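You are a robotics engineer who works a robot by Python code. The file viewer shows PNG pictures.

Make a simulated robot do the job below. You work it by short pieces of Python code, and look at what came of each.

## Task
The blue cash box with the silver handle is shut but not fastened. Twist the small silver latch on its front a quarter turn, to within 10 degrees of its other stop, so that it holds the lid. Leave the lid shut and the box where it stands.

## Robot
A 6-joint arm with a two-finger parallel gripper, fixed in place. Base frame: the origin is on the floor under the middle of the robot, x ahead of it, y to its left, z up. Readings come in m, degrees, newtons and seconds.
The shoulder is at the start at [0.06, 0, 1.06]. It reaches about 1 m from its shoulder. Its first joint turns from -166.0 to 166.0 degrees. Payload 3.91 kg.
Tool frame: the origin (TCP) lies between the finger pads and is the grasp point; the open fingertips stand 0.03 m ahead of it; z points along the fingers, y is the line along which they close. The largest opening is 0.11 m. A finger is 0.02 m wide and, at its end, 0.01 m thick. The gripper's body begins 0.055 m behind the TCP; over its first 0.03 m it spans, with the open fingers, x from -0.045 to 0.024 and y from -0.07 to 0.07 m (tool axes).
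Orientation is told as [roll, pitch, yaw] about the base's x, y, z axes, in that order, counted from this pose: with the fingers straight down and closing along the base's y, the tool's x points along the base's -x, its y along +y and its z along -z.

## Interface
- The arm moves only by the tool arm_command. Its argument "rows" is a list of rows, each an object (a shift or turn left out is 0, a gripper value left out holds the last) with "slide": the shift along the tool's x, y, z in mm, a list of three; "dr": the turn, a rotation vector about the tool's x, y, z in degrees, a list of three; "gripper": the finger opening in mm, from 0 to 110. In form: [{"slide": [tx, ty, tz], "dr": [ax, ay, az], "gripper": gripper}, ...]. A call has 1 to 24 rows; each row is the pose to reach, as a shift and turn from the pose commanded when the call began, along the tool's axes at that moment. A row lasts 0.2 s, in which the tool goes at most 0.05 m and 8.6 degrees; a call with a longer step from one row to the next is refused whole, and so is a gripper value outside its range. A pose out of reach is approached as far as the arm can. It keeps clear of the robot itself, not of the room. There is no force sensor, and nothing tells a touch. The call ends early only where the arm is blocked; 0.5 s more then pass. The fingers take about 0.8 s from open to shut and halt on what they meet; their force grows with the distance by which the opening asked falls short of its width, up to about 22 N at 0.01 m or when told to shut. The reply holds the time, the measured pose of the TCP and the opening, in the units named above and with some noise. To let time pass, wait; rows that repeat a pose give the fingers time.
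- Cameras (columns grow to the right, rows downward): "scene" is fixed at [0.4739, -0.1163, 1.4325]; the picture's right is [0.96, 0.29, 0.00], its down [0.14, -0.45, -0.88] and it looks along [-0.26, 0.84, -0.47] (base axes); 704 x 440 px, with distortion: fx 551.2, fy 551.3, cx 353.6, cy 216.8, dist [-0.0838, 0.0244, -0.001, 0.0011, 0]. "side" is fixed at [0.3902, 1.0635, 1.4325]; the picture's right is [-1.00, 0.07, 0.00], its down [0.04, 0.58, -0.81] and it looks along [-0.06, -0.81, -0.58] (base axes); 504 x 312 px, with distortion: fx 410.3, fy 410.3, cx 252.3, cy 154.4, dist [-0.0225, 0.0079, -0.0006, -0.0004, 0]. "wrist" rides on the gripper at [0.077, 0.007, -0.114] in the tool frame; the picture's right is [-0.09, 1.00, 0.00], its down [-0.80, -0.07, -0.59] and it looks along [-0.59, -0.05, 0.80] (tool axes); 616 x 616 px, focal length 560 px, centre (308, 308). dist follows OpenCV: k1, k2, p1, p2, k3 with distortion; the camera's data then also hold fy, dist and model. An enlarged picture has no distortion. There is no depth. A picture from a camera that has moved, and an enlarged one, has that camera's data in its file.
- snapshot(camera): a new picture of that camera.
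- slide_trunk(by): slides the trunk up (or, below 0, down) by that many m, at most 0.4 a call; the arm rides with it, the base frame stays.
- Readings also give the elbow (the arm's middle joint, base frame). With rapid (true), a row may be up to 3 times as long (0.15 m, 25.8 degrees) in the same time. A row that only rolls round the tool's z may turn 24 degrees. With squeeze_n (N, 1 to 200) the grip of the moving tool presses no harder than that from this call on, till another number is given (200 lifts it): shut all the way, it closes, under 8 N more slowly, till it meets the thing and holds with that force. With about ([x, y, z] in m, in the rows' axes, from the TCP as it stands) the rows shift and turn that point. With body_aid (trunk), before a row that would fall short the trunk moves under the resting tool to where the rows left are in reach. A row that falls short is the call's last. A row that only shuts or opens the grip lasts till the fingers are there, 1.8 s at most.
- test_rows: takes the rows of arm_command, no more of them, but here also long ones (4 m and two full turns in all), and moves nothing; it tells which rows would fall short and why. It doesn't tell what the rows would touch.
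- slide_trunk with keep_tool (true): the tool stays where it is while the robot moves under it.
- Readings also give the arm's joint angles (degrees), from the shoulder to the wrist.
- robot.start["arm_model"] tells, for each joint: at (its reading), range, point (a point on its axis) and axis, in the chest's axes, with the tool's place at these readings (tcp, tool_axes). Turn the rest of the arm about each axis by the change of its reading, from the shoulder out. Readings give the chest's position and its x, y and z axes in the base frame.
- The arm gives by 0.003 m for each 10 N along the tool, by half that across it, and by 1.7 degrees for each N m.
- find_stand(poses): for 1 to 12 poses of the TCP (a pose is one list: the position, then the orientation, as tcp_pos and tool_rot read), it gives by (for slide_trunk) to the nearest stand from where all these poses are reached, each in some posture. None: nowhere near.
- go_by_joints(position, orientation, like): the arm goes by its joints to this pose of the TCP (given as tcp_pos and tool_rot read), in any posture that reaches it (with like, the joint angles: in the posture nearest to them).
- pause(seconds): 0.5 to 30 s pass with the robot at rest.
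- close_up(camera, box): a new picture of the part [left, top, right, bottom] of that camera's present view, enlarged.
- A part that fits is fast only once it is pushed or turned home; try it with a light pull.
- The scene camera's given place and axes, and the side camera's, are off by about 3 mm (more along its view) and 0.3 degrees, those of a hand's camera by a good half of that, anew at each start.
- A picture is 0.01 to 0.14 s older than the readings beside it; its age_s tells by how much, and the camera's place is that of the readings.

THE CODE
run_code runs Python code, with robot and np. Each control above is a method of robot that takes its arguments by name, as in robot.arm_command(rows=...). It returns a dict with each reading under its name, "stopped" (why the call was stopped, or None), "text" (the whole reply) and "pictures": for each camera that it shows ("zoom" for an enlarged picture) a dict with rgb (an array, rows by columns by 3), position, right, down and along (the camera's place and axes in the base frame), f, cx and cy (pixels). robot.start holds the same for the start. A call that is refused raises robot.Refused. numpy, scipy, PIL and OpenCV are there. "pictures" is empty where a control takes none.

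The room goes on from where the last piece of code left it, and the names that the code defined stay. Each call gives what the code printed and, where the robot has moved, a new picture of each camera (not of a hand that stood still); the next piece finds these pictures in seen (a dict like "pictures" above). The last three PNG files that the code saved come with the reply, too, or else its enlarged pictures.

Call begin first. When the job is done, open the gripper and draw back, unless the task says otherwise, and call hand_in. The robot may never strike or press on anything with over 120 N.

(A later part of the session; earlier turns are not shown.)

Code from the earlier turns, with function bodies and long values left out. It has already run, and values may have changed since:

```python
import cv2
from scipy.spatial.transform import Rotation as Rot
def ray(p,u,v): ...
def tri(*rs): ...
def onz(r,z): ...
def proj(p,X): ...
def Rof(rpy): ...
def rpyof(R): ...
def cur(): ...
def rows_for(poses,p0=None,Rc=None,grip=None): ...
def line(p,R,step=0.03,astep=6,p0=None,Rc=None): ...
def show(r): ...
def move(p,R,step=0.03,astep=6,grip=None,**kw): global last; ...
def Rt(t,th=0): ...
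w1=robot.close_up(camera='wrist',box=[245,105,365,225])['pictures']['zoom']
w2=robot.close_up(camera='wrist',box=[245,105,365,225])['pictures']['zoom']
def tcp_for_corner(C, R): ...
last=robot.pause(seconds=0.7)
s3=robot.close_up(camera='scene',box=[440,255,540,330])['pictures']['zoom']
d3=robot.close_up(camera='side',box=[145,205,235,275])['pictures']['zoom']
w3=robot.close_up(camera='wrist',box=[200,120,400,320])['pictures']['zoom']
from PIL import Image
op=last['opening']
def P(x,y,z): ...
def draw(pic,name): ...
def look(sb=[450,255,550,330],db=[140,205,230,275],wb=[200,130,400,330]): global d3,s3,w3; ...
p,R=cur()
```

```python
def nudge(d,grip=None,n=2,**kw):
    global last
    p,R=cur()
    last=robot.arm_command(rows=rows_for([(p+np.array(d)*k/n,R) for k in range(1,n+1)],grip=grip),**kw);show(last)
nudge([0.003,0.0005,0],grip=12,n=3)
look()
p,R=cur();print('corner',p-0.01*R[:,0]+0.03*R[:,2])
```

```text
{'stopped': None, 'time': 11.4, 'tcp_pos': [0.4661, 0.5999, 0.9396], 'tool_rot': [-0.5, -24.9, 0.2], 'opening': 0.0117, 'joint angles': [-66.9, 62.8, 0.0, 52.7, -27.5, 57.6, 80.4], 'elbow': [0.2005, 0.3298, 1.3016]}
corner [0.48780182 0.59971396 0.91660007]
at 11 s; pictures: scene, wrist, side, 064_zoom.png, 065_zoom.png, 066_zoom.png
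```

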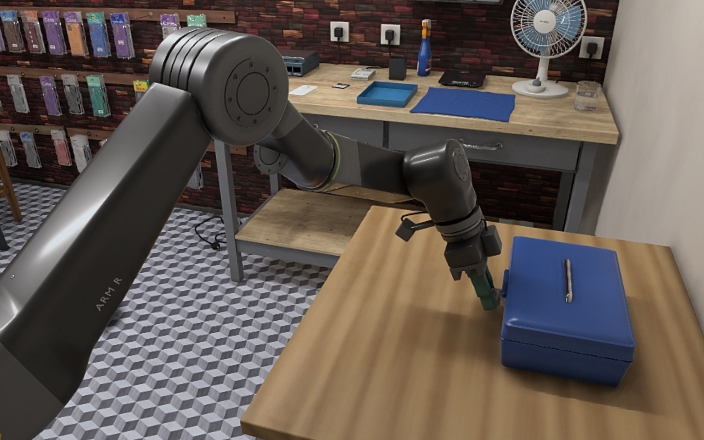

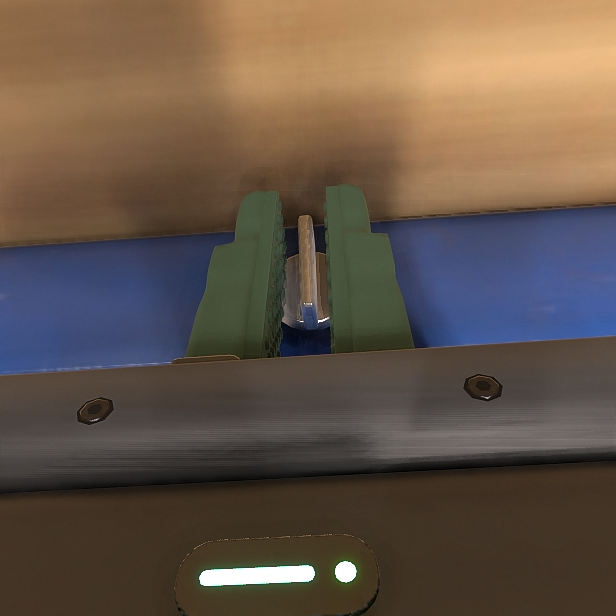

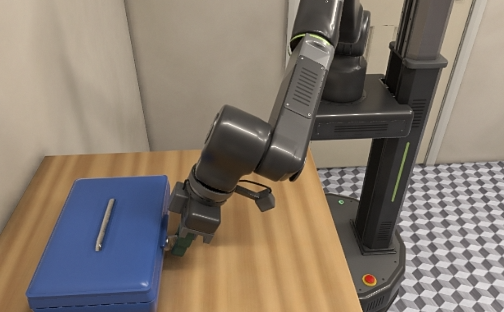

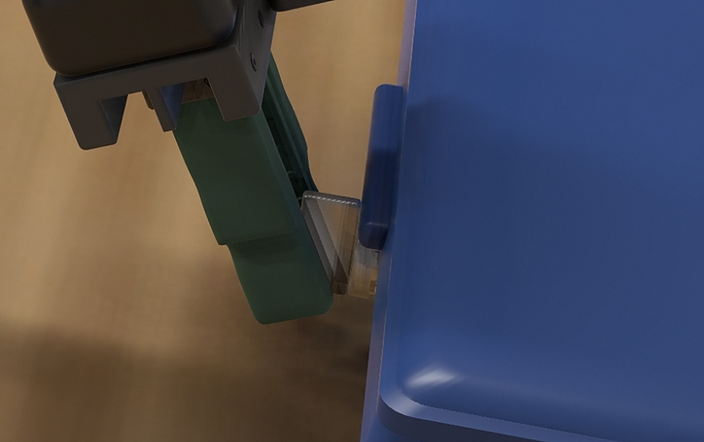

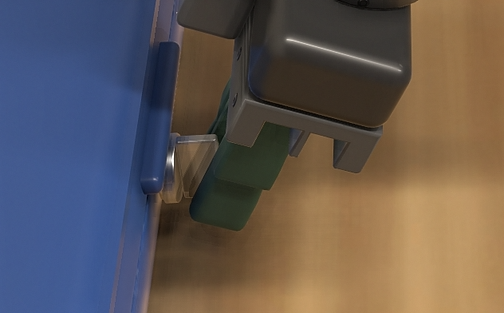

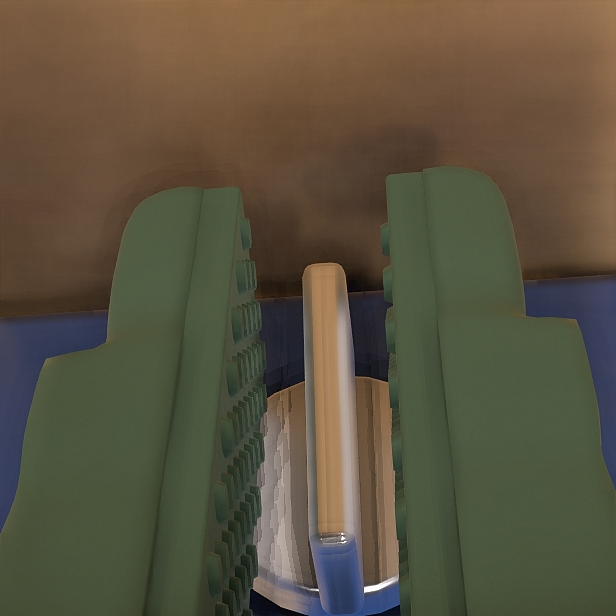

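```python
last=robot.arm_command(rows=[{'gripper':0}],squeeze_n=12);show(last)
last=robot.pause(seconds=0.8);show(last)
wg=robot.close_up(camera='wrist',box=[200,130,400,330])['pictures']['zoom']
AX=np.array([0.483,0.600,0.9275])
def twist(dth,step=2.5,**kw):
    global last
    p,R=cur();n=int(np.ceil(abs(dth)/step))
    ps=[]
    for k in range(1,n+1):
        Q=Rot.from_euler('x',dth*k/n,degrees=True).as_matrix()
        ps.append((AX+Q@(p-AX),Q@R))
    rows=rows_for(ps)
    t=robot.test_rows(rows=rows)['text']
    if 'every row' not in t: print(t);return
    last=robot.arm_command(rows=rows,**kw);show(last)
    print('tool twist',tool_th())
def tool_th():
    p,R=cur();return round(float(np.degrees(np.arctan2(R[2,1],R[1,1]))),1)
p,R=cur()
ps=[(AX+Rot.from_euler('x',t,degrees=True).as_matrix()@(p-AX),Rot.from_euler('x',t,degrees=True).as_matrix()@R) for t in range(5,61,5)]
print(robot.test_rows(rows=rows_for(ps))['text'])
twist(10,step=2)
look()
```

```text
{'stopped': None, 'time': 12.8, 'tcp_pos': [0.4662, 0.5992, 0.9399], 'tool_rot': [-0.1, -24.9, 0.1], 'opening': 0.004, 'joint angles': [-66.7, 62.7, 0.0, 52.9, -27.4, 57.0, 80.3], 'elbow': [0.2009, 0.3284, 1.3031]}
{'stopped': None, 'time': 13.6, 'tcp_pos': [0.4662, 0.5992, 0.9399], 'tool_rot': [-0.1, -24.9, 0.1], 'opening': 0.004, 'joint angles': [-66.7, 62.7, 0.0, 53.0, -27.4, 57.0, 80.3], 'elbow': [0.2009, 0.3284, 1.3031]}
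would fall short: row 8, 9, 10, 11, 12 (row 8: the arm can't take that pose from this posture; short by 0.001 m and 4.0 degrees; another posture of the arm reaches the last pose; with body_aid the robot looks for a place from which the rows are in reach)
{'stopped': None, 'time': 14.9, 'tcp_pos': [0.4674, 0.5975, 0.9402], 'tool_rot': [10.4, -24.6, -4.1], 'opening': 0.004, 'joint angles': [-65.6, 59.3, 0.0, 60.7, -27.5, 44.1, 84.8], 'elbow': [0.2011, 0.3144, 1.3239]}
tool twist 9.4
at 15 s; pictures: scene, wrist, side, 074_zoom.png, 075_zoom.png, 076_zoom.png
```

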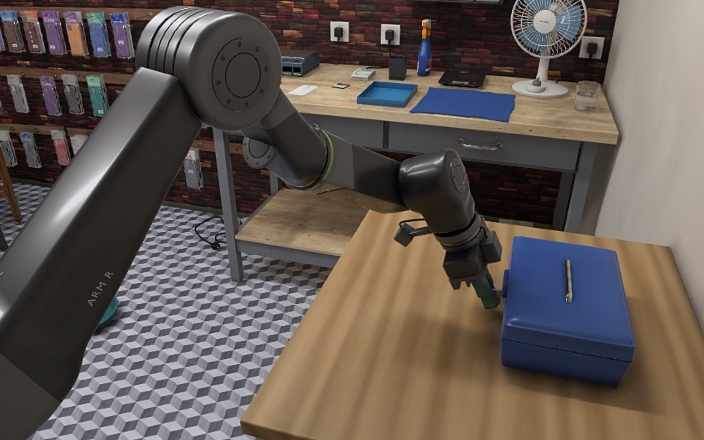

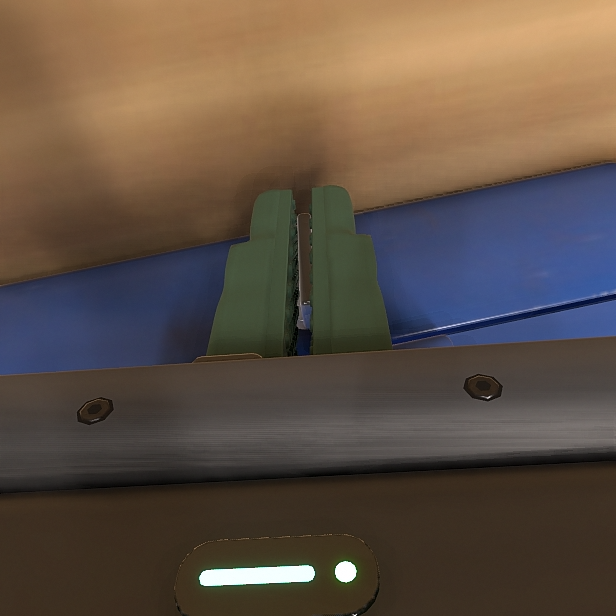

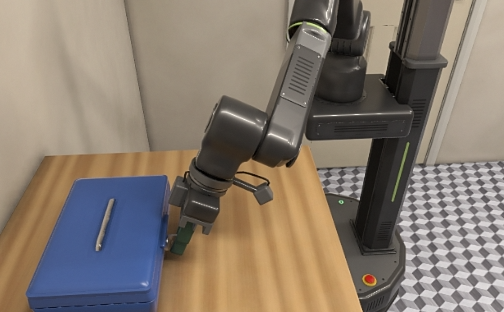

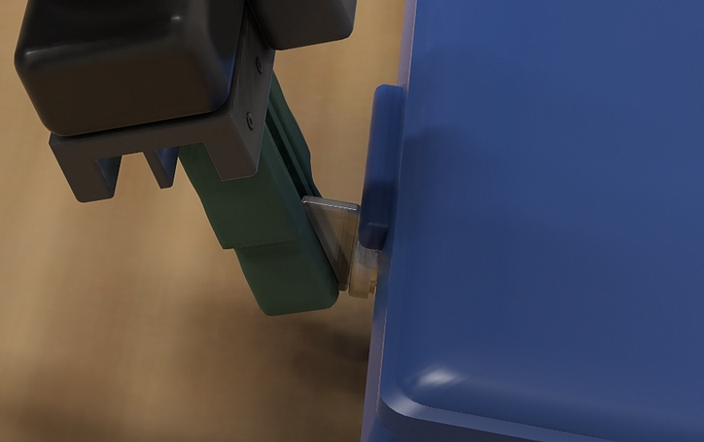

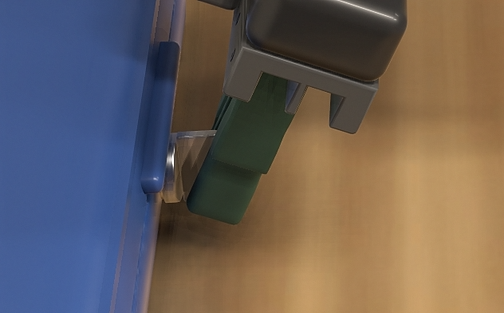

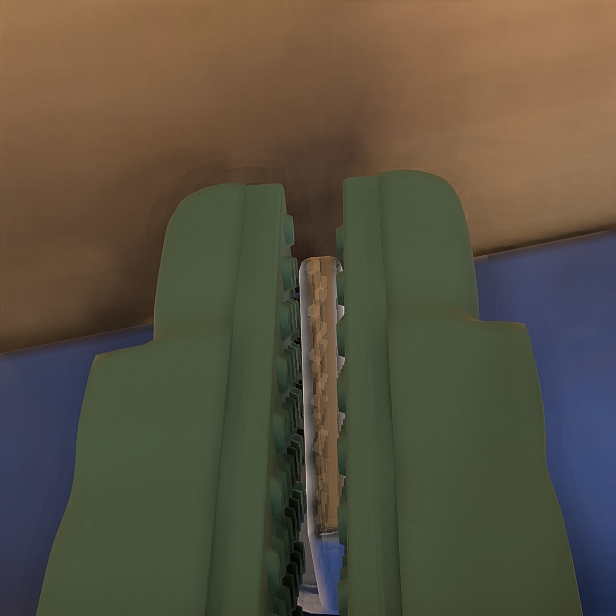

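```python
from scipy.optimize import least_squares
M=robot.start['arm_model'];print(M['tool_axes'])
idx=[0,1,3,4,5,6]
def fk(q,dz=0,pts=False):
    p=np.array(M['tcp']);R=np.array(M['tool_axes']).T
    J=[np.array(x) for x in M['point']]
    for i in reversed(idx):
        ax=np.array(M['axis'][i]);Q=Rot.from_rotvec(ax/np.linalg.norm(ax)*np.radians(q[i]-M['at'][i])).as_matrix();c=np.array(M['point'][i])
        p=c+Q@(p-c);R=Q@R
        for j in range(i+1,7): J[j]=c+Q@(J[j]-c)
    o=np.array([0,0.0007,1.06+dz])
    return (p+o,R,[x+o for x in J]) if pts else (p+o,R)
def ik(p,R,q0,dz=0):
    def f(x):
        q=np.zeros(7);q[idx]=x;a,B=fk(q,dz)
        return np.r_[(a-p)*100,Rot.from_matrix(B.T@R).as_rotvec()*20]
    s=least_squares(f,np.array(q0)[idx]);q=np.zeros(7);q[idx]=s.x;return q,np.linalg.norm(s.fun)
print(fk(last['joint angles'])[0],rpyof(fk(last['joint angles'])[1]))
p,R=cur();t0=tool_th()
for dz in (0.06,0,-0.1,-0.2):
    q=last['joint angles'];print('dz',dz)
    for t in range(10,61,5):
        Q=Rot.from_euler('x',t-t0,degrees=True).as_matrix()
        q,e=ik(AX+Q@(p-AX),Q@R,q,dz)
        J=fk(q,dz,True)[2]
        print(t,q[idx].round(0),round(e,2),'wrist',J[5].round(3),'fore',J[4].round(3))
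```

```text
[[-1.0, -0.0001, 0.0004], [-0.0001, 1.0, 0.0008], [-0.0004, 0.0008, -1.0]]
[0.46634276 0.59563603 0.94253861] [ 10.60874568 -24.60062906  -4.24615722]
dz 0.06
10 [-65.  65.  62. -31.  38.  89.] 0.0 wrist [0.381 0.565 1.123] fore [0.24  0.391 1.241]
15 [-65.  63.  66. -33.  31.  93.] 0.0 wrist [0.381 0.548 1.119] fore [0.241 0.379 1.246]
20 [-64.  63.  70. -37.  24.  99.] 0.0 wrist [0.381 0.531 1.114] fore [0.242 0.368 1.249]
25 [-62.  62.  74. -46.  16. 109.] 0.0 wrist [0.381 0.515 1.107] fore [0.246 0.355 1.25 ]
30 [-59.  62.  79. -77.   7. 140.] 0.0 wrist [0.381 0.5   1.099] fore [0.262 0.332 1.248]
35 [ -51.   61.   76. -160.   -1.  219.] 0.0 wrist [0.381 0.485 1.09 ] fore [0.312 0.304 1.253]
40 [ -50.   61.   73. -190.    1.  251.] 0.93 wrist [0.371 0.477 1.077] fore [0.314 0.307 1.257]
45 [ -60.   60.   71. -314.   -3.  383.] 0.19 wrist [0.381 0.457 1.066] fore [0.265 0.347 1.262]
50 [ -61.   62.   77. -352.  -14.  424.] 0.0 wrist [0.381 0.447 1.055] fore [0.251 0.344 1.246]
55 [ -61.   63.   80. -360.  -22.  433.] 0.0 wrist [0.381 0.437 1.041] fore [0.252 0.34  1.236]
60 [ -60.   65.   81. -363.  -29.  438.] 0.0 wrist [0.381 0.427 1.026] fore [0.255 0.338 1.227]
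dz 0
10 [-66.  60.  61. -27.  44.  85.] 0.0 wrist [0.381 0.565 1.123] fore [0.235 0.382 1.22 ]
15 [-65.  58.  64. -28.  37.  88.] 0.0 wrist [0.381 0.548 1.119] fore [0.234 0.37  1.225]
20 [-64.  57.  68. -30.  30.  91.] 0.0 wrist [0.381 0.531 1.114] fore [0.235 0.359 1.229]
25 [-63.  56.  72. -33.  22.  96.] 0.0 wrist [0.381 0.515 1.107] fore [0.236 0.348 1.23 ]
30 [-62.  56.  76. -40.  14. 105.] 0.0 wrist [0.381 0.5   1.099] fore [0.238 0.336 1.23 ]
35 [-58.  56.  82. -79.   5. 143.] 0.0 wrist [0.381 0.485 1.09 ] fore [0.257 0.311 1.226]
40 [ -51.   55.   78. -157.   -2.  217.] 0.75 wrist [0.377 0.479 1.083] fore [0.299 0.289 1.231]
45 [ -51.   55.   75. -205.    2.  269.] 1.58 wrist [0.364 0.463 1.06 ] fore [0.301 0.294 1.237]
50 [ -56.   54.   71. -287.    2.  356.] 0.0 wrist [0.381 0.447 1.055] fore [0.274 0.32  1.246]
55 [ -49.   55.   74. -232.   12.  299.] 0.0 wrist [0.381 0.437 1.041] fore [0.309 0.291 1.235]
60 [ -48.   57.   76. -220.   20.  288.] 0.0 wrist [0.381 0.427 1.026] fore [0.317 0.282 1.224]
dz -0.1
10 [-66.  53.  55. -23.  54.  78.] 0.0 wrist [0.381 0.565 1.123] fore [0.228 0.37  1.176]
15 [-65.  51.  59. -23.  48.  80.] 0.0 wrist [0.381 0.548 1.119] fore [0.226 0.357 1.182]
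20 [-64.  50.  63. -22.  41.  82.] 0.0 wrist [0.381 0.531 1.114] fore [0.225 0.345 1.186]
25 [-64.  48.  67. -22.  34.  84.] 0.0 wrist [0.381 0.515 1.107] fore [0.225 0.333 1.189]
30 [-63.  47.  70. -22.  27.  86.] 0.0 wrist [0.381 0.5   1.099] fore [0.224 0.323 1.19 ]
35 [-62.  47.  73. -23.  20.  89.] 0.0 wrist [0.381 0.485 1.09 ] fore [0.224 0.314 1.19 ]
40 [-62.  46.  77. -26.  12.  94.] 0.0 wrist [0.381 0.471 1.079] fore [0.225 0.305 1.188]
45 [-59.  47.  82. -50.   2. 118.] 0.1 wrist [0.382 0.459 1.068] fore [0.232 0.289 1.182]
50 [-60.  46.  79. -10.   1.  81.] 0.46 wrist [0.386 0.445 1.056] fore [0.229 0.297 1.187]
55 [-61.  46.  80.   2.  -5.  72.] 0.0 wrist [0.381 0.437 1.041] fore [0.228 0.296 1.186]
60 [-60.  47.  83.  -7. -13.  82.] 0.0 wrist [0.381 0.427 1.026] fore [0.229 0.292 1.177]
dz -0.2
10 [-66.  49.  46. -20.  67.  73.] 0.0 wrist [0.381 0.565 1.123] fore [0.225 0.365 1.122]
15 [-65.  47.  50. -19.  60.  75.] 0.0 wrist [0.381 0.548 1.119] fore [0.222 0.35  1.128]
20 [-65.  45.  54. -18.  54.  76.] 0.0 wrist [0.381 0.531 1.114] fore [0.22  0.336 1.133]
25 [-64.  43.  58. -17.  47.  77.] 0.0 wrist [0.381 0.515 1.107] fore [0.218 0.323 1.137]
30 [-63.  42.  62. -16.  40.  79.] 0.0 wrist [0.381 0.5   1.099] fore [0.217 0.311 1.139]
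35 [-63.  40.  65. -14.  34.  79.] 0.0 wrist [0.381 0.485 1.09 ] fore [0.215 0.301 1.141]
40 [-62.  40.  68. -13.  27.  80.] 0.0 wrist [0.381 0.471 1.079] fore [0.214 0.291 1.141]
45 [-62.  39.  71. -11.  20.  80.] 0.0 wrist [0.381 0.459 1.067] fore [0.214 0.283 1.14 ]
50 [-61.  38.  74.  -8.  14.  79.] 0.0 wrist [0.381 0.447 1.055] fore [0.213 0.277 1.138]
55 [-61.  38.  75.  -1.   8.  74.] 0.0 wrist [0.381 0.437 1.041] fore [0.214 0.272 1.137]
60 [-60.  38.  74.  22.   5.  53.] 0.0 wrist [0.381 0.427 1.026] fore [0.219 0.27  1.14 ]
at 15 s; pictures: none, as the robot has not moved
```

```python
twist(15,step=2.5)
last=robot.arm_command(rows=[{'gripper':18}]);show(last)
nudge([-0.022,0,0],n=4)
look()
```

```text
{'stopped': None, 'time': 16.5, 'tcp_pos': [0.4661, 0.5943, 0.9404], 'tool_rot': [26.7, -22.7, -10.9], 'opening': 0.004, 'joint angles': [-63.4, 55.9, 0.0, 71.9, -32.6, 22.7, 95.9], 'elbow': [0.207, 0.2947, 1.3405]}
tool twist 24.5
{'stopped': None, 'time': 17.2, 'tcp_pos': [0.4667, 0.5944, 0.9403], 'tool_rot': [26.7, -22.7, -10.9], 'opening': 0.0177, 'joint angles': [-63.4, 55.9, 0.0, 72.0, -32.5, 22.8, 95.8], 'elbow': [0.207, 0.2947, 1.3405]}
{'stopped': None, 'time': 18.3, 'tcp_pos': [0.4439, 0.5949, 0.9395], 'tool_rot': [26.7, -22.7, -10.9], 'opening': 0.0177, 'joint angles': [-65.1, 54.8, 0.0, 75.2, -37.0, 21.8, 101.8], 'elbow': [0.1958, 0.2902, 1.3488]}
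at 18 s; pictures: scene, wrist, side, 082_zoom.png, 083_zoom.png, 084_zoom.png
```

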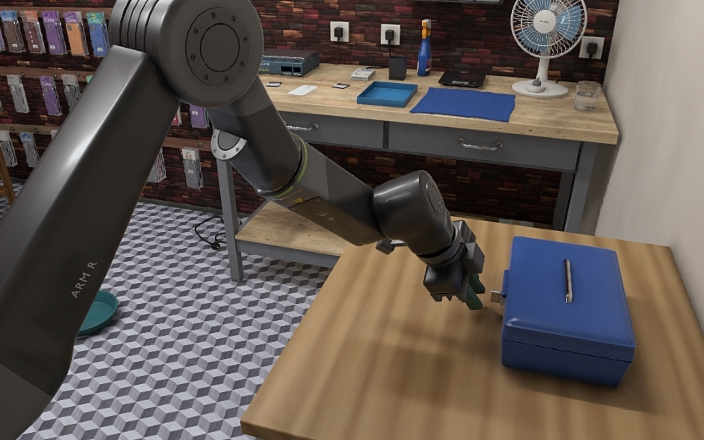

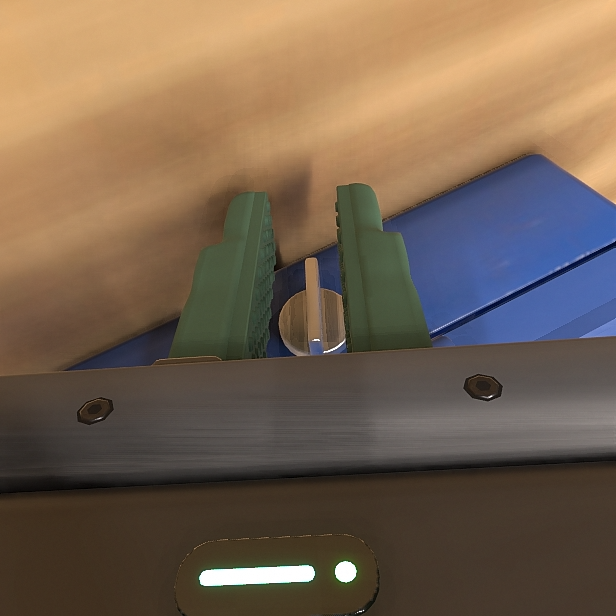

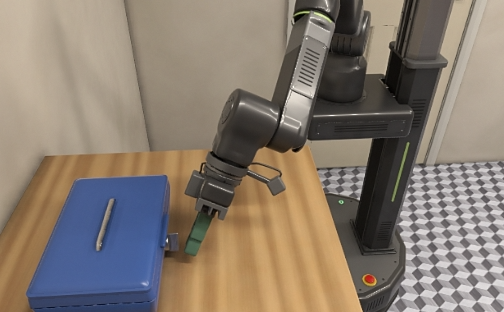

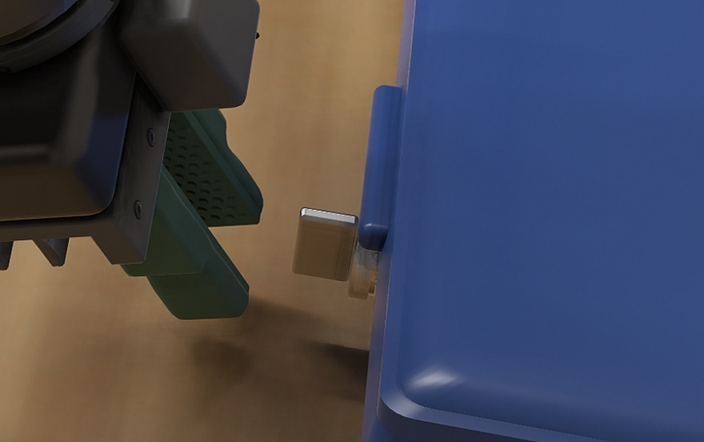

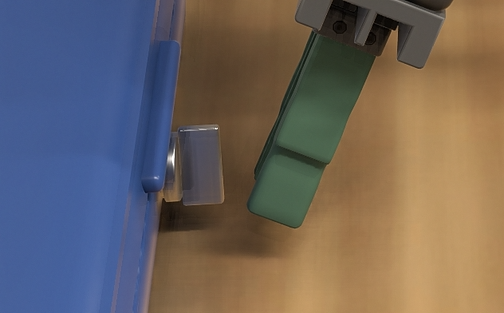

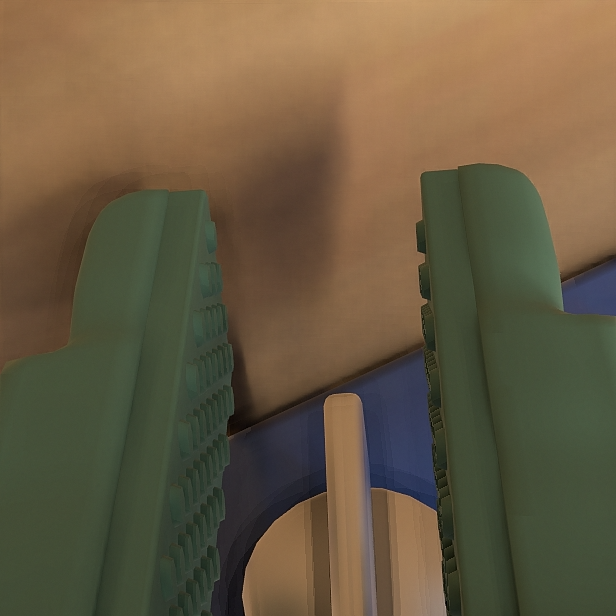

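```python
pg,Rg=cur();pg=pg+np.array([0.0225,0,0])
nudge([-0.015,0,0.035],n=4)
last=robot.slide_trunk(by=-0.24,keep_tool=True);print(last['text'])
```

```text
{'stopped': None, 'time': 19.6, 'tcp_pos': [0.4294, 0.5939, 0.9741], 'tool_rot': [26.7, -22.7, -10.9], 'opening': 0.0177, 'joint angles': [-66.5, 51.0, 0.0, 75.3, -33.3, 25.5, 98.7], 'elbow': [0.1789, 0.2776, 1.3688]}
time: 23.6
tcp_pos: [0.4293, 0.5936, 0.976]
tool_rot: [26.7, -22.7, -10.9]
opening: 0.0177
joint angles: [-67.3, 37.9, 0.0, 54.3, -16.9, 57.1, 78.1]
elbow: [0.1481, 0.205, 1.1923]
trunk travel left (down, up): [-0.235, 0.305]
chest position: [-0.0002, 0.0021, 0.8208]
chest axes: [[1.0, 0.0, -0.0003], [0.0, 1.0, -0.0018], [0.0003, 0.0018, 1.0]]
at 24 s; pictures: scene, wrist, side
```

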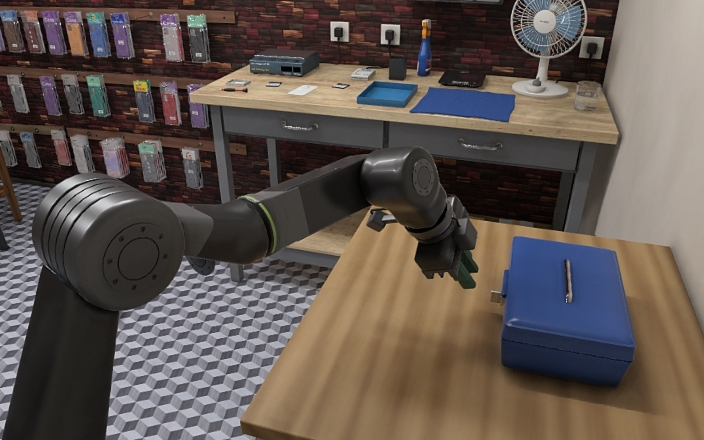

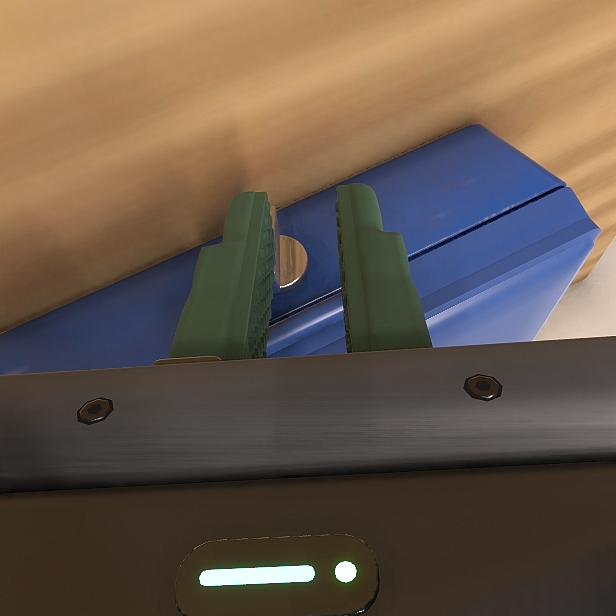

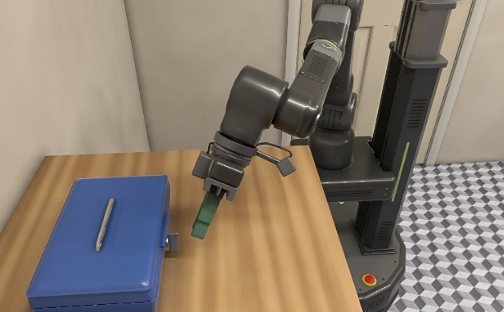

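```python
move(pg+[-0.022,0,0],Rg,step=0.008)
move(pg+[-0.003,0,0],Rg,step=0.004)
print(pg)
p,R=cur()
ps=[(AX+Rot.from_euler('x',t,degrees=True).as_matrix()@(p-AX),Rot.from_euler('x',t,degrees=True).as_matrix()@R) for t in np.arange(2.5,36,2.5)]
print(robot.test_rows(rows=rows_for(ps))['text'])
look()
```

```text
{'stopped': None, 'time': 24.9, 'tcp_pos': [0.4463, 0.5955, 0.9372], 'tool_rot': [26.7, -22.7, -10.9], 'opening': 0.0177, 'joint angles': [-65.9, 40.2, 0.0, 56.7, -17.0, 52.2, 78.2], 'elbow': [0.1573, 0.2217, 1.1844]}
{'stopped': None, 'time': 26.2, 'tcp_pos': [0.4621, 0.5938, 0.9407], 'tool_rot': [26.7, -22.4, -10.9], 'opening': 0.0177, 'joint angles': [-64.4, 41.1, 0.0, 54.5, -15.8, 53.1, 75.9], 'elbow': [0.1664, 0.2161, 1.1784]}
[0.4664 0.5949 0.9395]
every row is in reach
at 26 s; pictures: scene, wrist, side, 092_zoom.png, 093_zoom.png, 094_zoom.png
```

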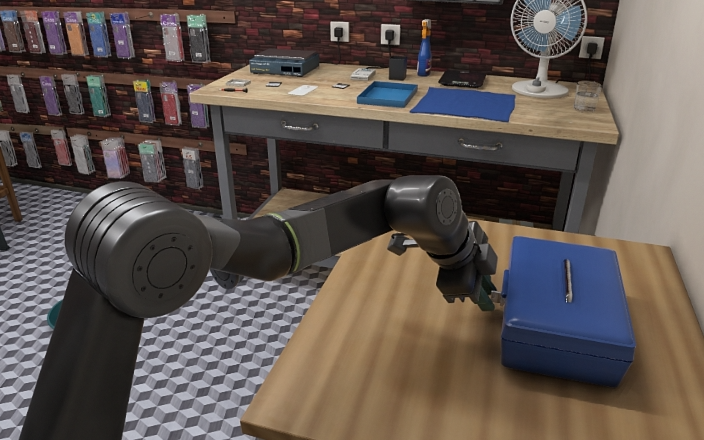

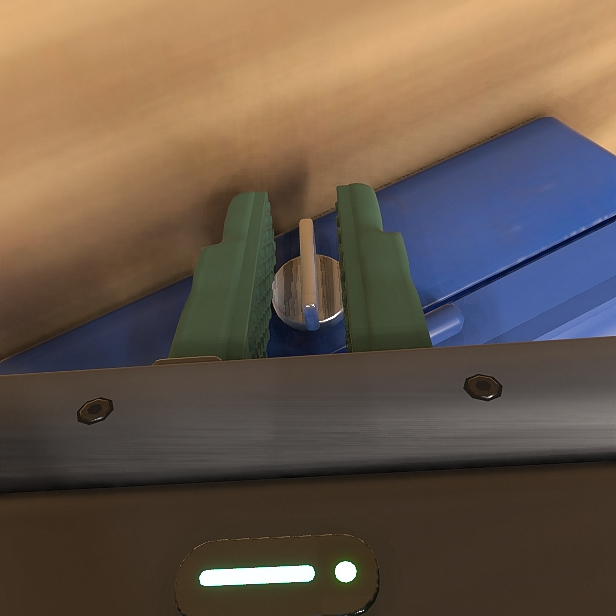

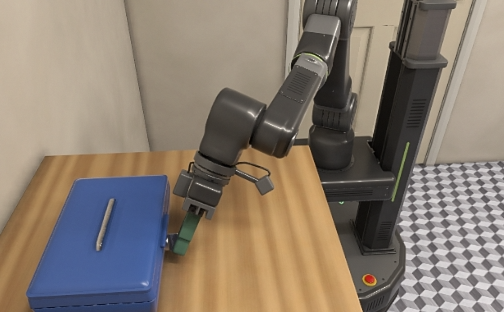

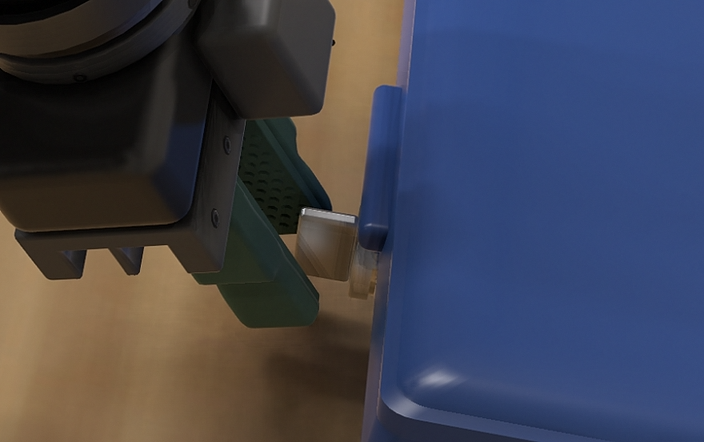

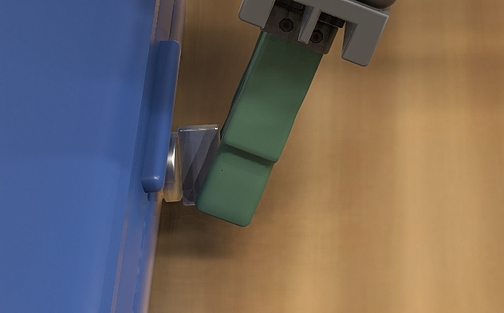

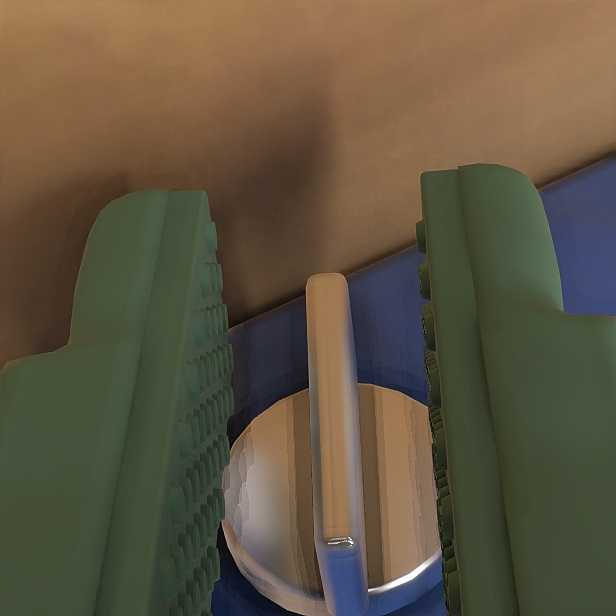

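```python
nudge([0.0033,0.0003,0],grip=12,n=3)
last=robot.arm_command(rows=[{'gripper':0}],squeeze_n=12);show(last)
last=robot.pause(seconds=0.5);show(last)
twist(20,step=2.5)
look(sb=[370,210,570,380],db=[130,130,330,290])
p,R=cur()
print('lowest body corner',min((p+R@np.array([x,y,z]))[2] for x in(-.045,.024) for y in(-.07,.07) for z in(-.055,-.085)))
```

```text
{'stopped': None, 'time': 27.1, 'tcp_pos': [0.4653, 0.5956, 0.9403], 'tool_rot': [26.5, -22.4, -10.9], 'opening': 0.0121, 'joint angles': [-64.3, 41.5, 0.0, 53.7, -15.5, 53.5, 75.5], 'elbow': [0.1711, 0.2211, 1.1749]}
{'stopped': None, 'time': 27.9, 'tcp_pos': [0.4649, 0.5951, 0.9406], 'tool_rot': [26.7, -22.8, -11.0], 'opening': 0.0039, 'joint angles': [-64.3, 41.4, 0.0, 54.0, -15.9, 53.2, 75.9], 'elbow': [0.1687, 0.2228, 1.1765]}
{'stopped': None, 'time': 28.4, 'tcp_pos': [0.4649, 0.5952, 0.9407], 'tool_rot': [26.5, -22.7, -11.0], 'opening': 0.0039, 'joint angles': [-64.4, 41.5, 0.0, 53.8, -15.9, 53.6, 75.9], 'elbow': [0.1687, 0.2228, 1.1765]}
{'stopped': None, 'time': 30.4, 'tcp_pos': [0.4651, 0.5907, 0.9371], 'tool_rot': [47.5, -17.6, -18.1], 'opening': 0.0039, 'joint angles': [-61.9, 36.3, 0.0, 67.8, -9.5, 26.3, 78.8], 'elbow': [0.1599, 0.1873, 1.1992]}
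tool twist 44.6
lowest body corner 0.9160676566937391
at 30 s; pictures: scene, wrist, side, 101_zoom.png, 102_zoom.png, 103_zoom.png
```

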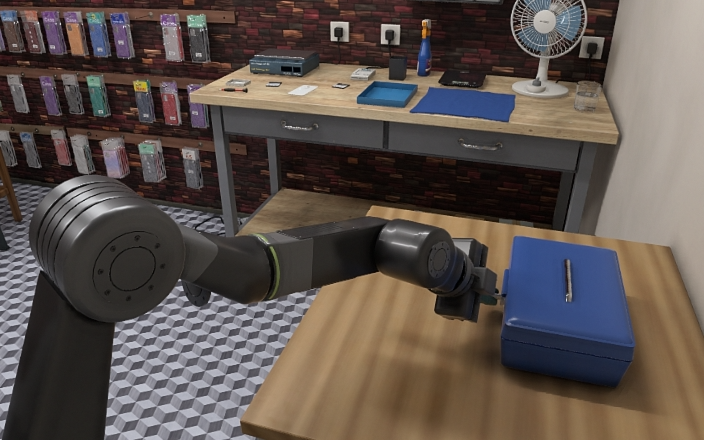

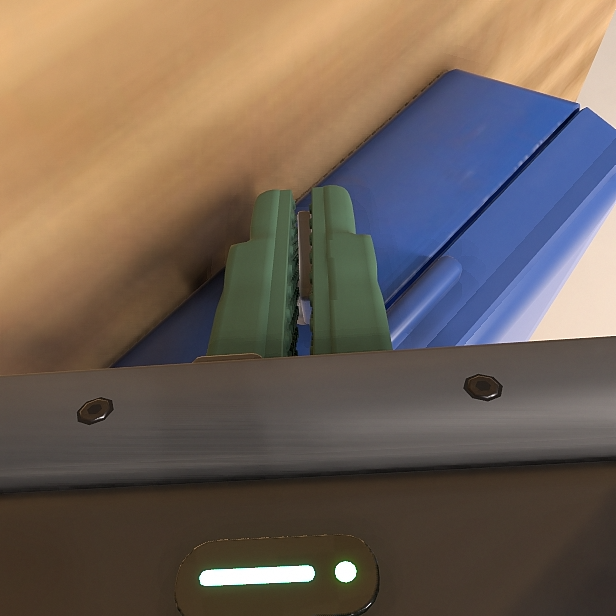

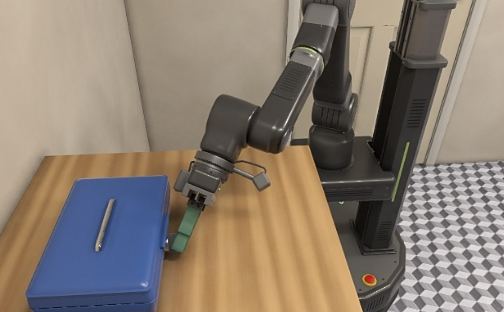

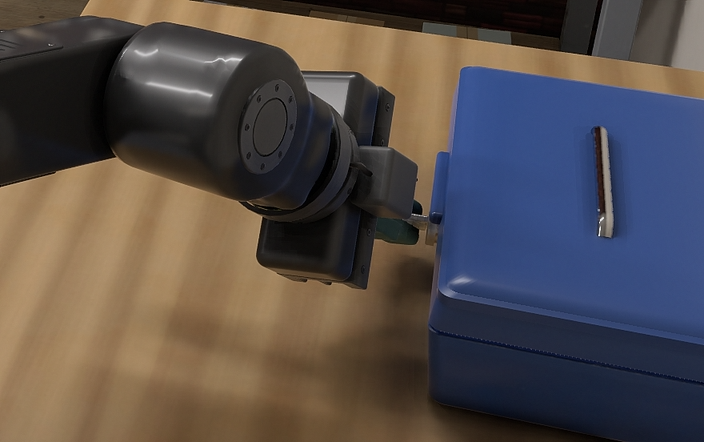

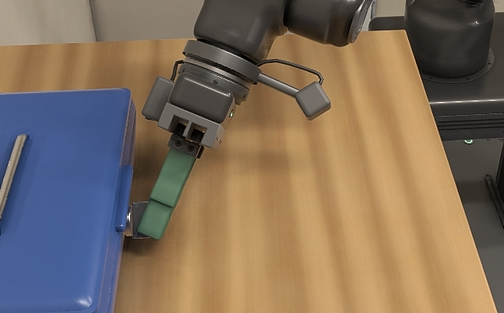

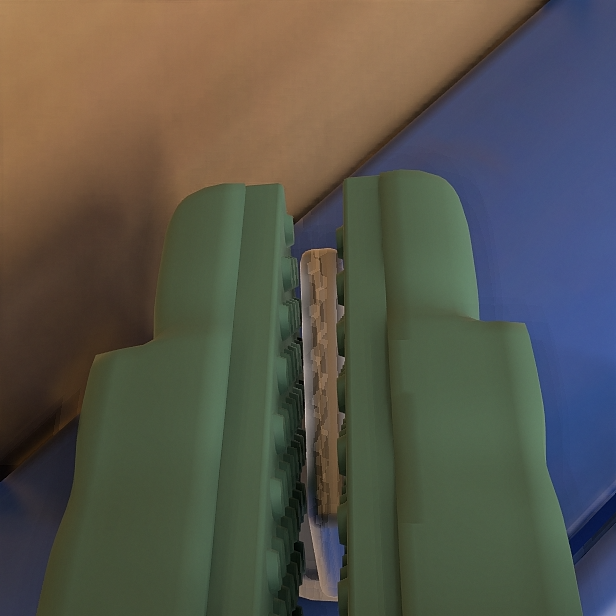

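```python
def lowest(p,R): return min((p+R@np.array([x,y,z]))[2] for x in(-.045,.024) for y in(-.07,.07) for z in(-.055,-.085))
p,R=cur();Q=Rot.from_euler('x',11,degrees=True).as_matrix()
print('predicted',lowest(AX+Q@(p-AX),Q@R))
twist(11,step=2)
print(lowest(*cur()))
last=robot.arm_command(rows=[{'gripper':15}]);show(last)
nudge([-0.024,0,0.001],n=5)
look()
for dz in (-0.24,-0.1,0,0.06):
  for t in (25,30,35,40):
    out=[]
    for th in (-10,-15,-20,-25,-30,-35):
        R=Rt(t,th);C=AX+Rot.from_euler('x',th,degrees=True).as_matrix()@np.array([0.005,0,-0.005])
        q,e=ik(tcp_for_corner(C,R),R,[-68.1, 61.7, 0.0, 55.5, -28.0, 56.1, 82.6],dz)
        out.append((th,int(q[3]),int(q[5]),round(float(e),1)))
    print(dz,t,out)
```

```text
predicted 0.899668696897391
{'stopped': None, 'time': 31.8, 'tcp_pos': [0.4638, 0.5887, 0.9362], 'tool_rot': [58.1, -13.9, -21.0], 'opening': 0.0039, 'joint angles': [-60.7, 35.2, 0.0, 72.9, -0.5, 12.6, 74.4], 'elbow': [0.1616, 0.1825, 1.2028]}
tool twist 55.5
0.9009597793660049
{'stopped': None, 'time': 33.2, 'tcp_pos': [0.4638, 0.5887, 0.9358], 'tool_rot': [58.0, -13.8, -21.0], 'opening': 0.0149, 'joint angles': [-60.8, 35.2, 0.0, 73.0, -0.8, 12.7, 74.8], 'elbow': [0.1616, 0.1825, 1.2028]}
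{'stopped': None, 'time': 34.6, 'tcp_pos': [0.4395, 0.5894, 0.937], 'tool_rot': [58.0, -13.8, -21.0], 'opening': 0.0149, 'joint angles': [-62.9, 33.7, 0.0, 77.1, -11.5, 10.2, 86.5], 'elbow': [0.1488, 0.1753, 1.2063]}
-0.24 25 [(-10, 16, 100, 0.0), (-15, 6, 108, 0.0), (-20, -8, 117, 0.4), (-25, -7, 118, 1.2), (-30, -7, 119, 2.0), (-35, -7, 120, 2.8)]
-0.24 30 [(-10, 24, 94, 0.0), (-15, 17, 100, 0.0), (-20, 8, 107, 0.0), (-25, -7, 116, 0.2), (-30, -7, 117, 1.0), (-35, -6, 118, 1.7)]
-0.24 35 [(-10, 30, 88, 0.0), (-15, 25, 94, 0.0), (-20, 19, 100, 0.0), (-25, 11, 105, 0.0), (-30, 0, 113, 0.0), (-35, -6, 116, 0.6)]
-0.24 40 [(-10, 36, 84, 0.0), (-15, 31, 89, 0.0), (-20, 27, 94, 0.0), (-25, 22, 99, 0.0), (-30, 16, 103, 0.0), (-35, 9, 108, 0.0)]
-0.1 25 [(-10, 37, 81, 0.0), (-15, 31, 87, 0.0), (-20, 25, 94, 0.0), (-25, 18, 100, 0.0), (-30, 10, 107, 0.0), (-35, -7, 117, 0.1)]
-0.1 30 [(-10, 41, 76, 0.0), (-15, 36, 83, 0.0), (-20, 31, 89, 0.0), (-25, 26, 95, 0.0), (-30, 19, 101, 0.0), (-35, 12, 107, 0.0)]
-0.1 35 [(-10, 46, 73, 0.0), (-15, 41, 79, 0.0), (-20, 37, 84, 0.0), (-25, 32, 90, 0.0), (-30, 27, 95, 0.0), (-35, 22, 100, 0.0)]
-0.1 40 [(-10, 50, 70, 0.0), (-15, 46, 75, 0.0), (-20, 42, 80, 0.0), (-25, 38, 85, 0.0), (-30, 34, 90, 0.0), (-35, 29, 95, 0.0)]
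0 25 [(-10, 42, 71, 0.0), (-15, 37, 77, 0.0), (-20, 32, 84, 0.0), (-25, 25, 91, 0.0), (-30, 18, 98, 0.0), (-35, 9, 105, 0.0)]
0 30 [(-10, 46, 67, 0.0), (-15, 42, 74, 0.0), (-20, 37, 80, 0.0), (-25, 31, 86, 0.0), (-30, 25, 92, 0.0), (-35, 19, 98, 0.0)]
0 35 [(-10, 50, 64, 0.0), (-15, 46, 70, 0.0), (-20, 41, 76, 0.0), (-25, 37, 82, 0.0), (-30, 32, 87, 0.0), (-35, 26, 93, 0.0)]
0 40 [(-10, 54, 62, 0.0), (-15, 50, 68, 0.0), (-20, 46, 73, 0.0), (-25, 41, 78, 0.0), (-30, 37, 83, 0.0), (-35, 33, 88, 0.0)]
0.06 25 [(-10, 44, 66, 0.0), (-15, 38, 73, 0.0), (-20, 33, 80, 0.0), (-25, 26, 86, 0.0), (-30, 19, 94, 0.0), (-35, 9, 102, 0.0)]
0.06 30 [(-10, 47, 63, 0.0), (-15, 43, 69, 0.0), (-20, 37, 76, 0.0), (-25, 32, 82, 0.0), (-30, 26, 88, 0.0), (-35, 18, 95, 0.0)]
0.06 35 [(-10, 51, 60, 0.0), (-15, 46, 66, 0.0), (-20, 42, 72, 0.0), (-25, 37, 78, 0.0), (-30, 31, 84, 0.0), (-35, 26, 90, 0.0)]
0.06 40 [(-10, 54, 59, 0.0), (-15, 50, 64, 0.0), (-20, 46, 70, 0.0), (-25, 41, 75, 0.0), (-30, 37, 80, 0.0), (-35, 32, 86, 0.0)]
at 35 s; pictures: scene, wrist, side, 109_zoom.png, 110_zoom.png, 111_zoom.png
```

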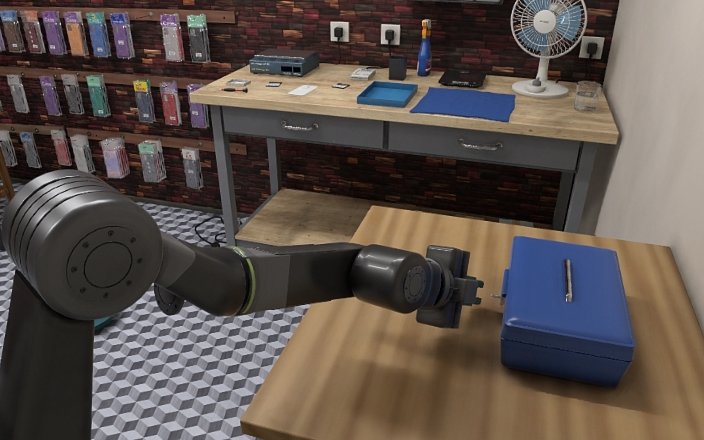

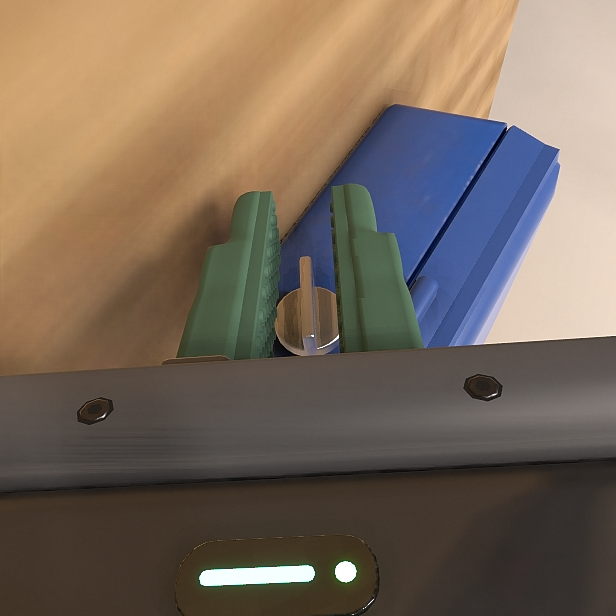

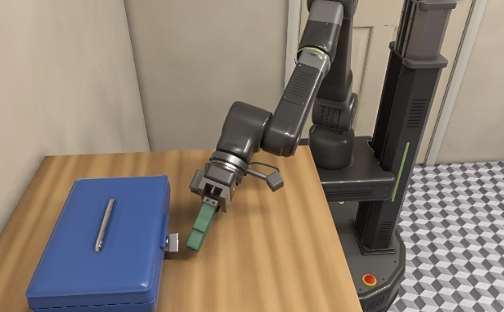

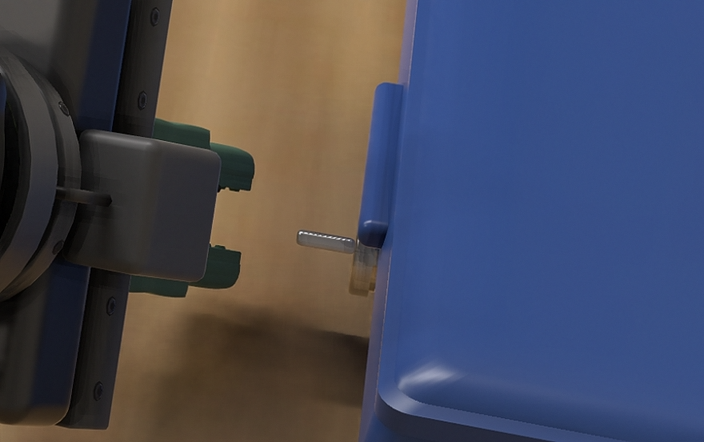

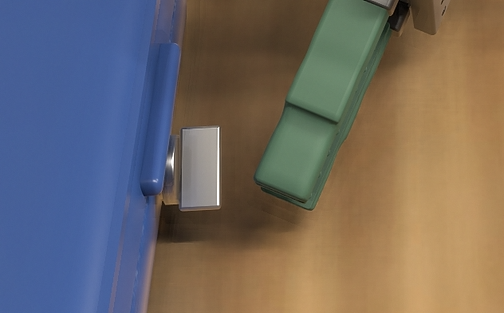

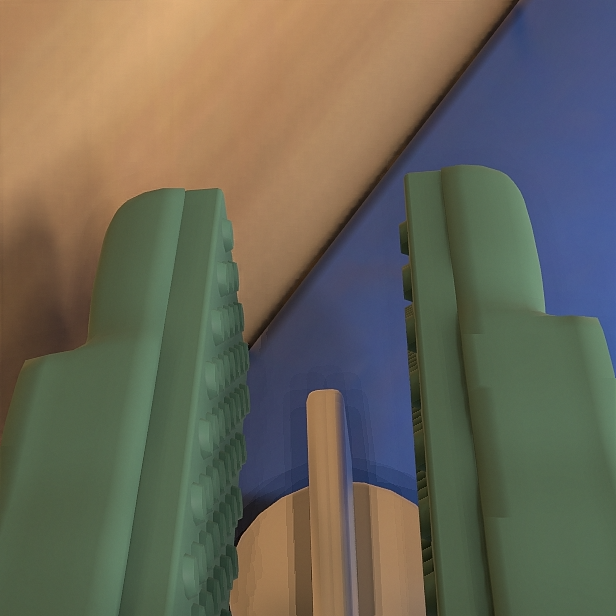

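```python
nudge([-0.015,0,0.04],n=4)
move([0.415,0.598,0.985],Rt(35,10),step=0.01,astep=4,grip=46)
last=robot.slide_trunk(by=0.21,keep_tool=True);show(last)
move([0.420,0.600,0.975],Rt(42,0),step=0.01,astep=4)
w5=robot.close_up(camera='wrist',box=[235,140,385,290])['pictures']['zoom']
```

```text
{'stopped': None, 'time': 35.8, 'tcp_pos': [0.4238, 0.5886, 0.9772], 'tool_rot': [58.0, -13.8, -21.0], 'opening': 0.0149, 'joint angles': [-64.5, 30.5, 0.0, 75.7, -13.0, 15.2, 88.4], 'elbow': [0.136, 0.157, 1.2206]}
{'stopped': None, 'time': 38.6, 'tcp_pos': [0.4172, 0.598, 0.9846], 'tool_rot': [12.6, -34.3, -7.3], 'opening': 0.046, 'joint angles': [-72.3, 42.2, 0.0, 48.9, -32.0, 70.6, 81.6], 'elbow': [0.1365, 0.2423, 1.1731]}
{'stopped': None, 'time': 42.2, 'tcp_pos': [0.4168, 0.5985, 0.9831], 'tool_rot': [12.0, -34.5, -7.0], 'opening': 0.046, 'joint angles': [-71.6, 51.4, 0.0, 68.8, -43.0, 47.3, 101.3], 'elbow': [0.1555, 0.2896, 1.3353]}
{'stopped': None, 'time': 43.4, 'tcp_pos': [0.4202, 0.5997, 0.9769], 'tool_rot': [0.6, -42.1, -0.2], 'opening': 0.046, 'joint angles': [-73.3, 55.3, 0.0, 65.5, -50.2, 56.3, 101.3], 'elbow': [0.155, 0.3115, 1.3149]}
at 43 s; pictures: scene, wrist, side, 117_zoom.png
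```

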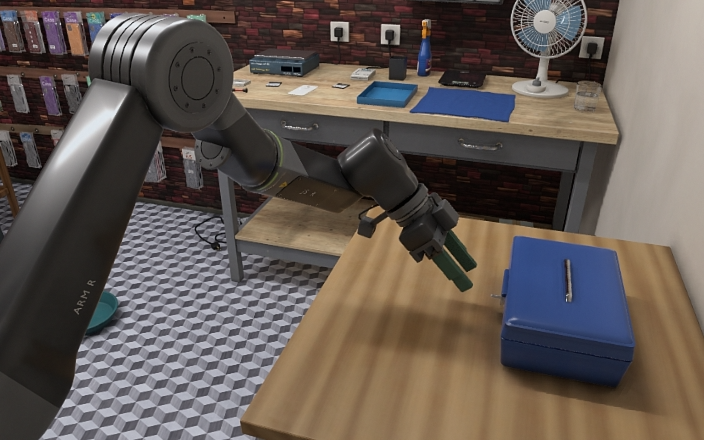

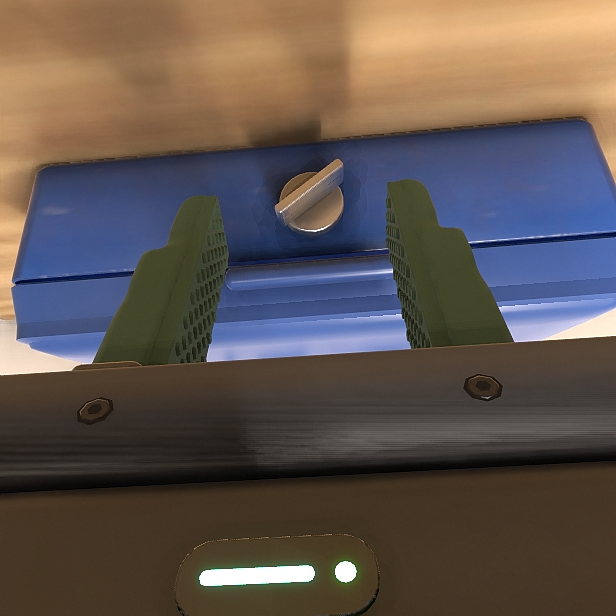

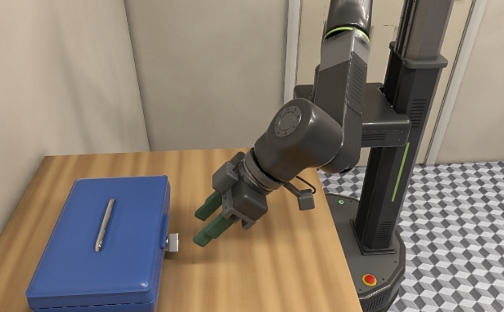

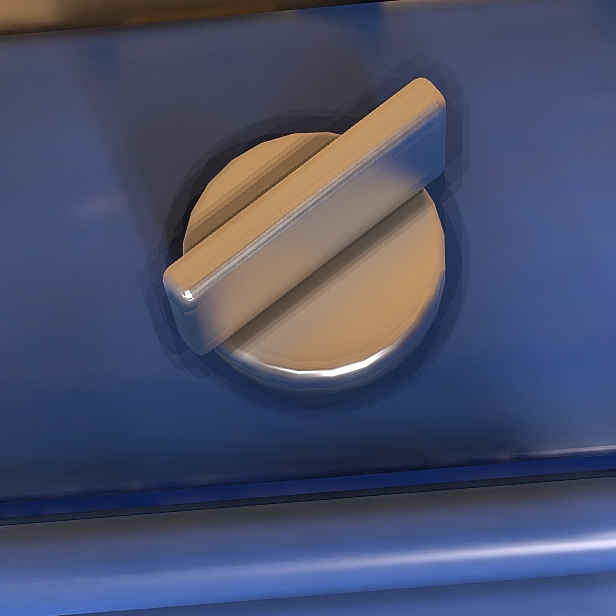

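```python
def onx(r,x):
    o,d=r;return o+d*(x-o[0])/d[0]
def wing(pic,u1,u2,x=0.4765):
    A=onx(ray(pic,*u1),x);B=onx(ray(pic,*u2),x);d=A-B
    print('centre',((A+B)/2).round(4),'len',np.linalg.norm(d).round(4),'angle',np.degrees(np.arctan2(-d[1],d[2])).round(1))
wing(w1,(311,416),(295,127));wing(w2,(302,485),(276,74));wing(w5,(174,283),(434,86))
wing(w5,(166,270),(418,78))
AX=np.array([0.483,0.6003,0.9275])
TH=-25
R=Rt(35,TH);Q=Rot.from_euler('x',TH,degrees=True).as_matrix()
C=AX+Q@np.array([0.004,0,-0.002])
pg=tcp_for_corner(C,R);Rg=R
print(pg,lowest(pg,R))
ps=line(pg+[-0.028,0,0.01],R,0.01,4)+[(pg,R)]+[(AX+Rot.from_euler('x',t,degrees=True).as_matrix()@(pg-AX),Rot.from_euler('x',t,degrees=True).as_matrix()@R) for t in range(5,46,5)]
tt=robot.test_rows(rows=rows_for(ps))['text'];print(tt)
if 'every row' in tt:
    move(pg+[-0.028,0,0.01],R,step=0.01,astep=4)
    move(pg+[-0.018,0,0],R,step=0.005,astep=4)
    look()
```

```text
centre [0.4765 0.5996 0.9268] len 0.029 angle 0.3
centre [0.4765 0.5993 0.9263] len 0.0292 angle 0.1
centre [0.4765 0.6003 0.9268] len 0.0291 angle 55.9
centre [0.4765 0.5993 0.9257] len 0.0283 angle 55.7
[0.46160119 0.60741638 0.94276113] 0.9415339847224233
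every row is in reach
{'stopped': None, 'time': 45.2, 'tcp_pos': [0.4333, 0.6081, 0.9525], 'tool_rot': [-29.5, -31.2, 16.1], 'opening': 0.046, 'joint angles': [-73.1, 69.0, 0.0, 39.8, -40.4, 85.3, 74.1], 'elbow': [0.1694, 0.3679, 1.2291]}
{'stopped': None, 'time': 46.2, 'tcp_pos': [0.4446, 0.6054, 0.9419], 'tool_rot': [-29.6, -31.1, 16.7], 'opening': 0.046, 'joint angles': [-72.3, 69.8, 0.0, 39.9, -40.8, 83.9, 73.7], 'elbow': [0.1755, 0.3682, 1.2222]}
at 46 s; pictures: scene, wrist, side, 122_zoom.png, 123_zoom.png, 124_zoom.png
```

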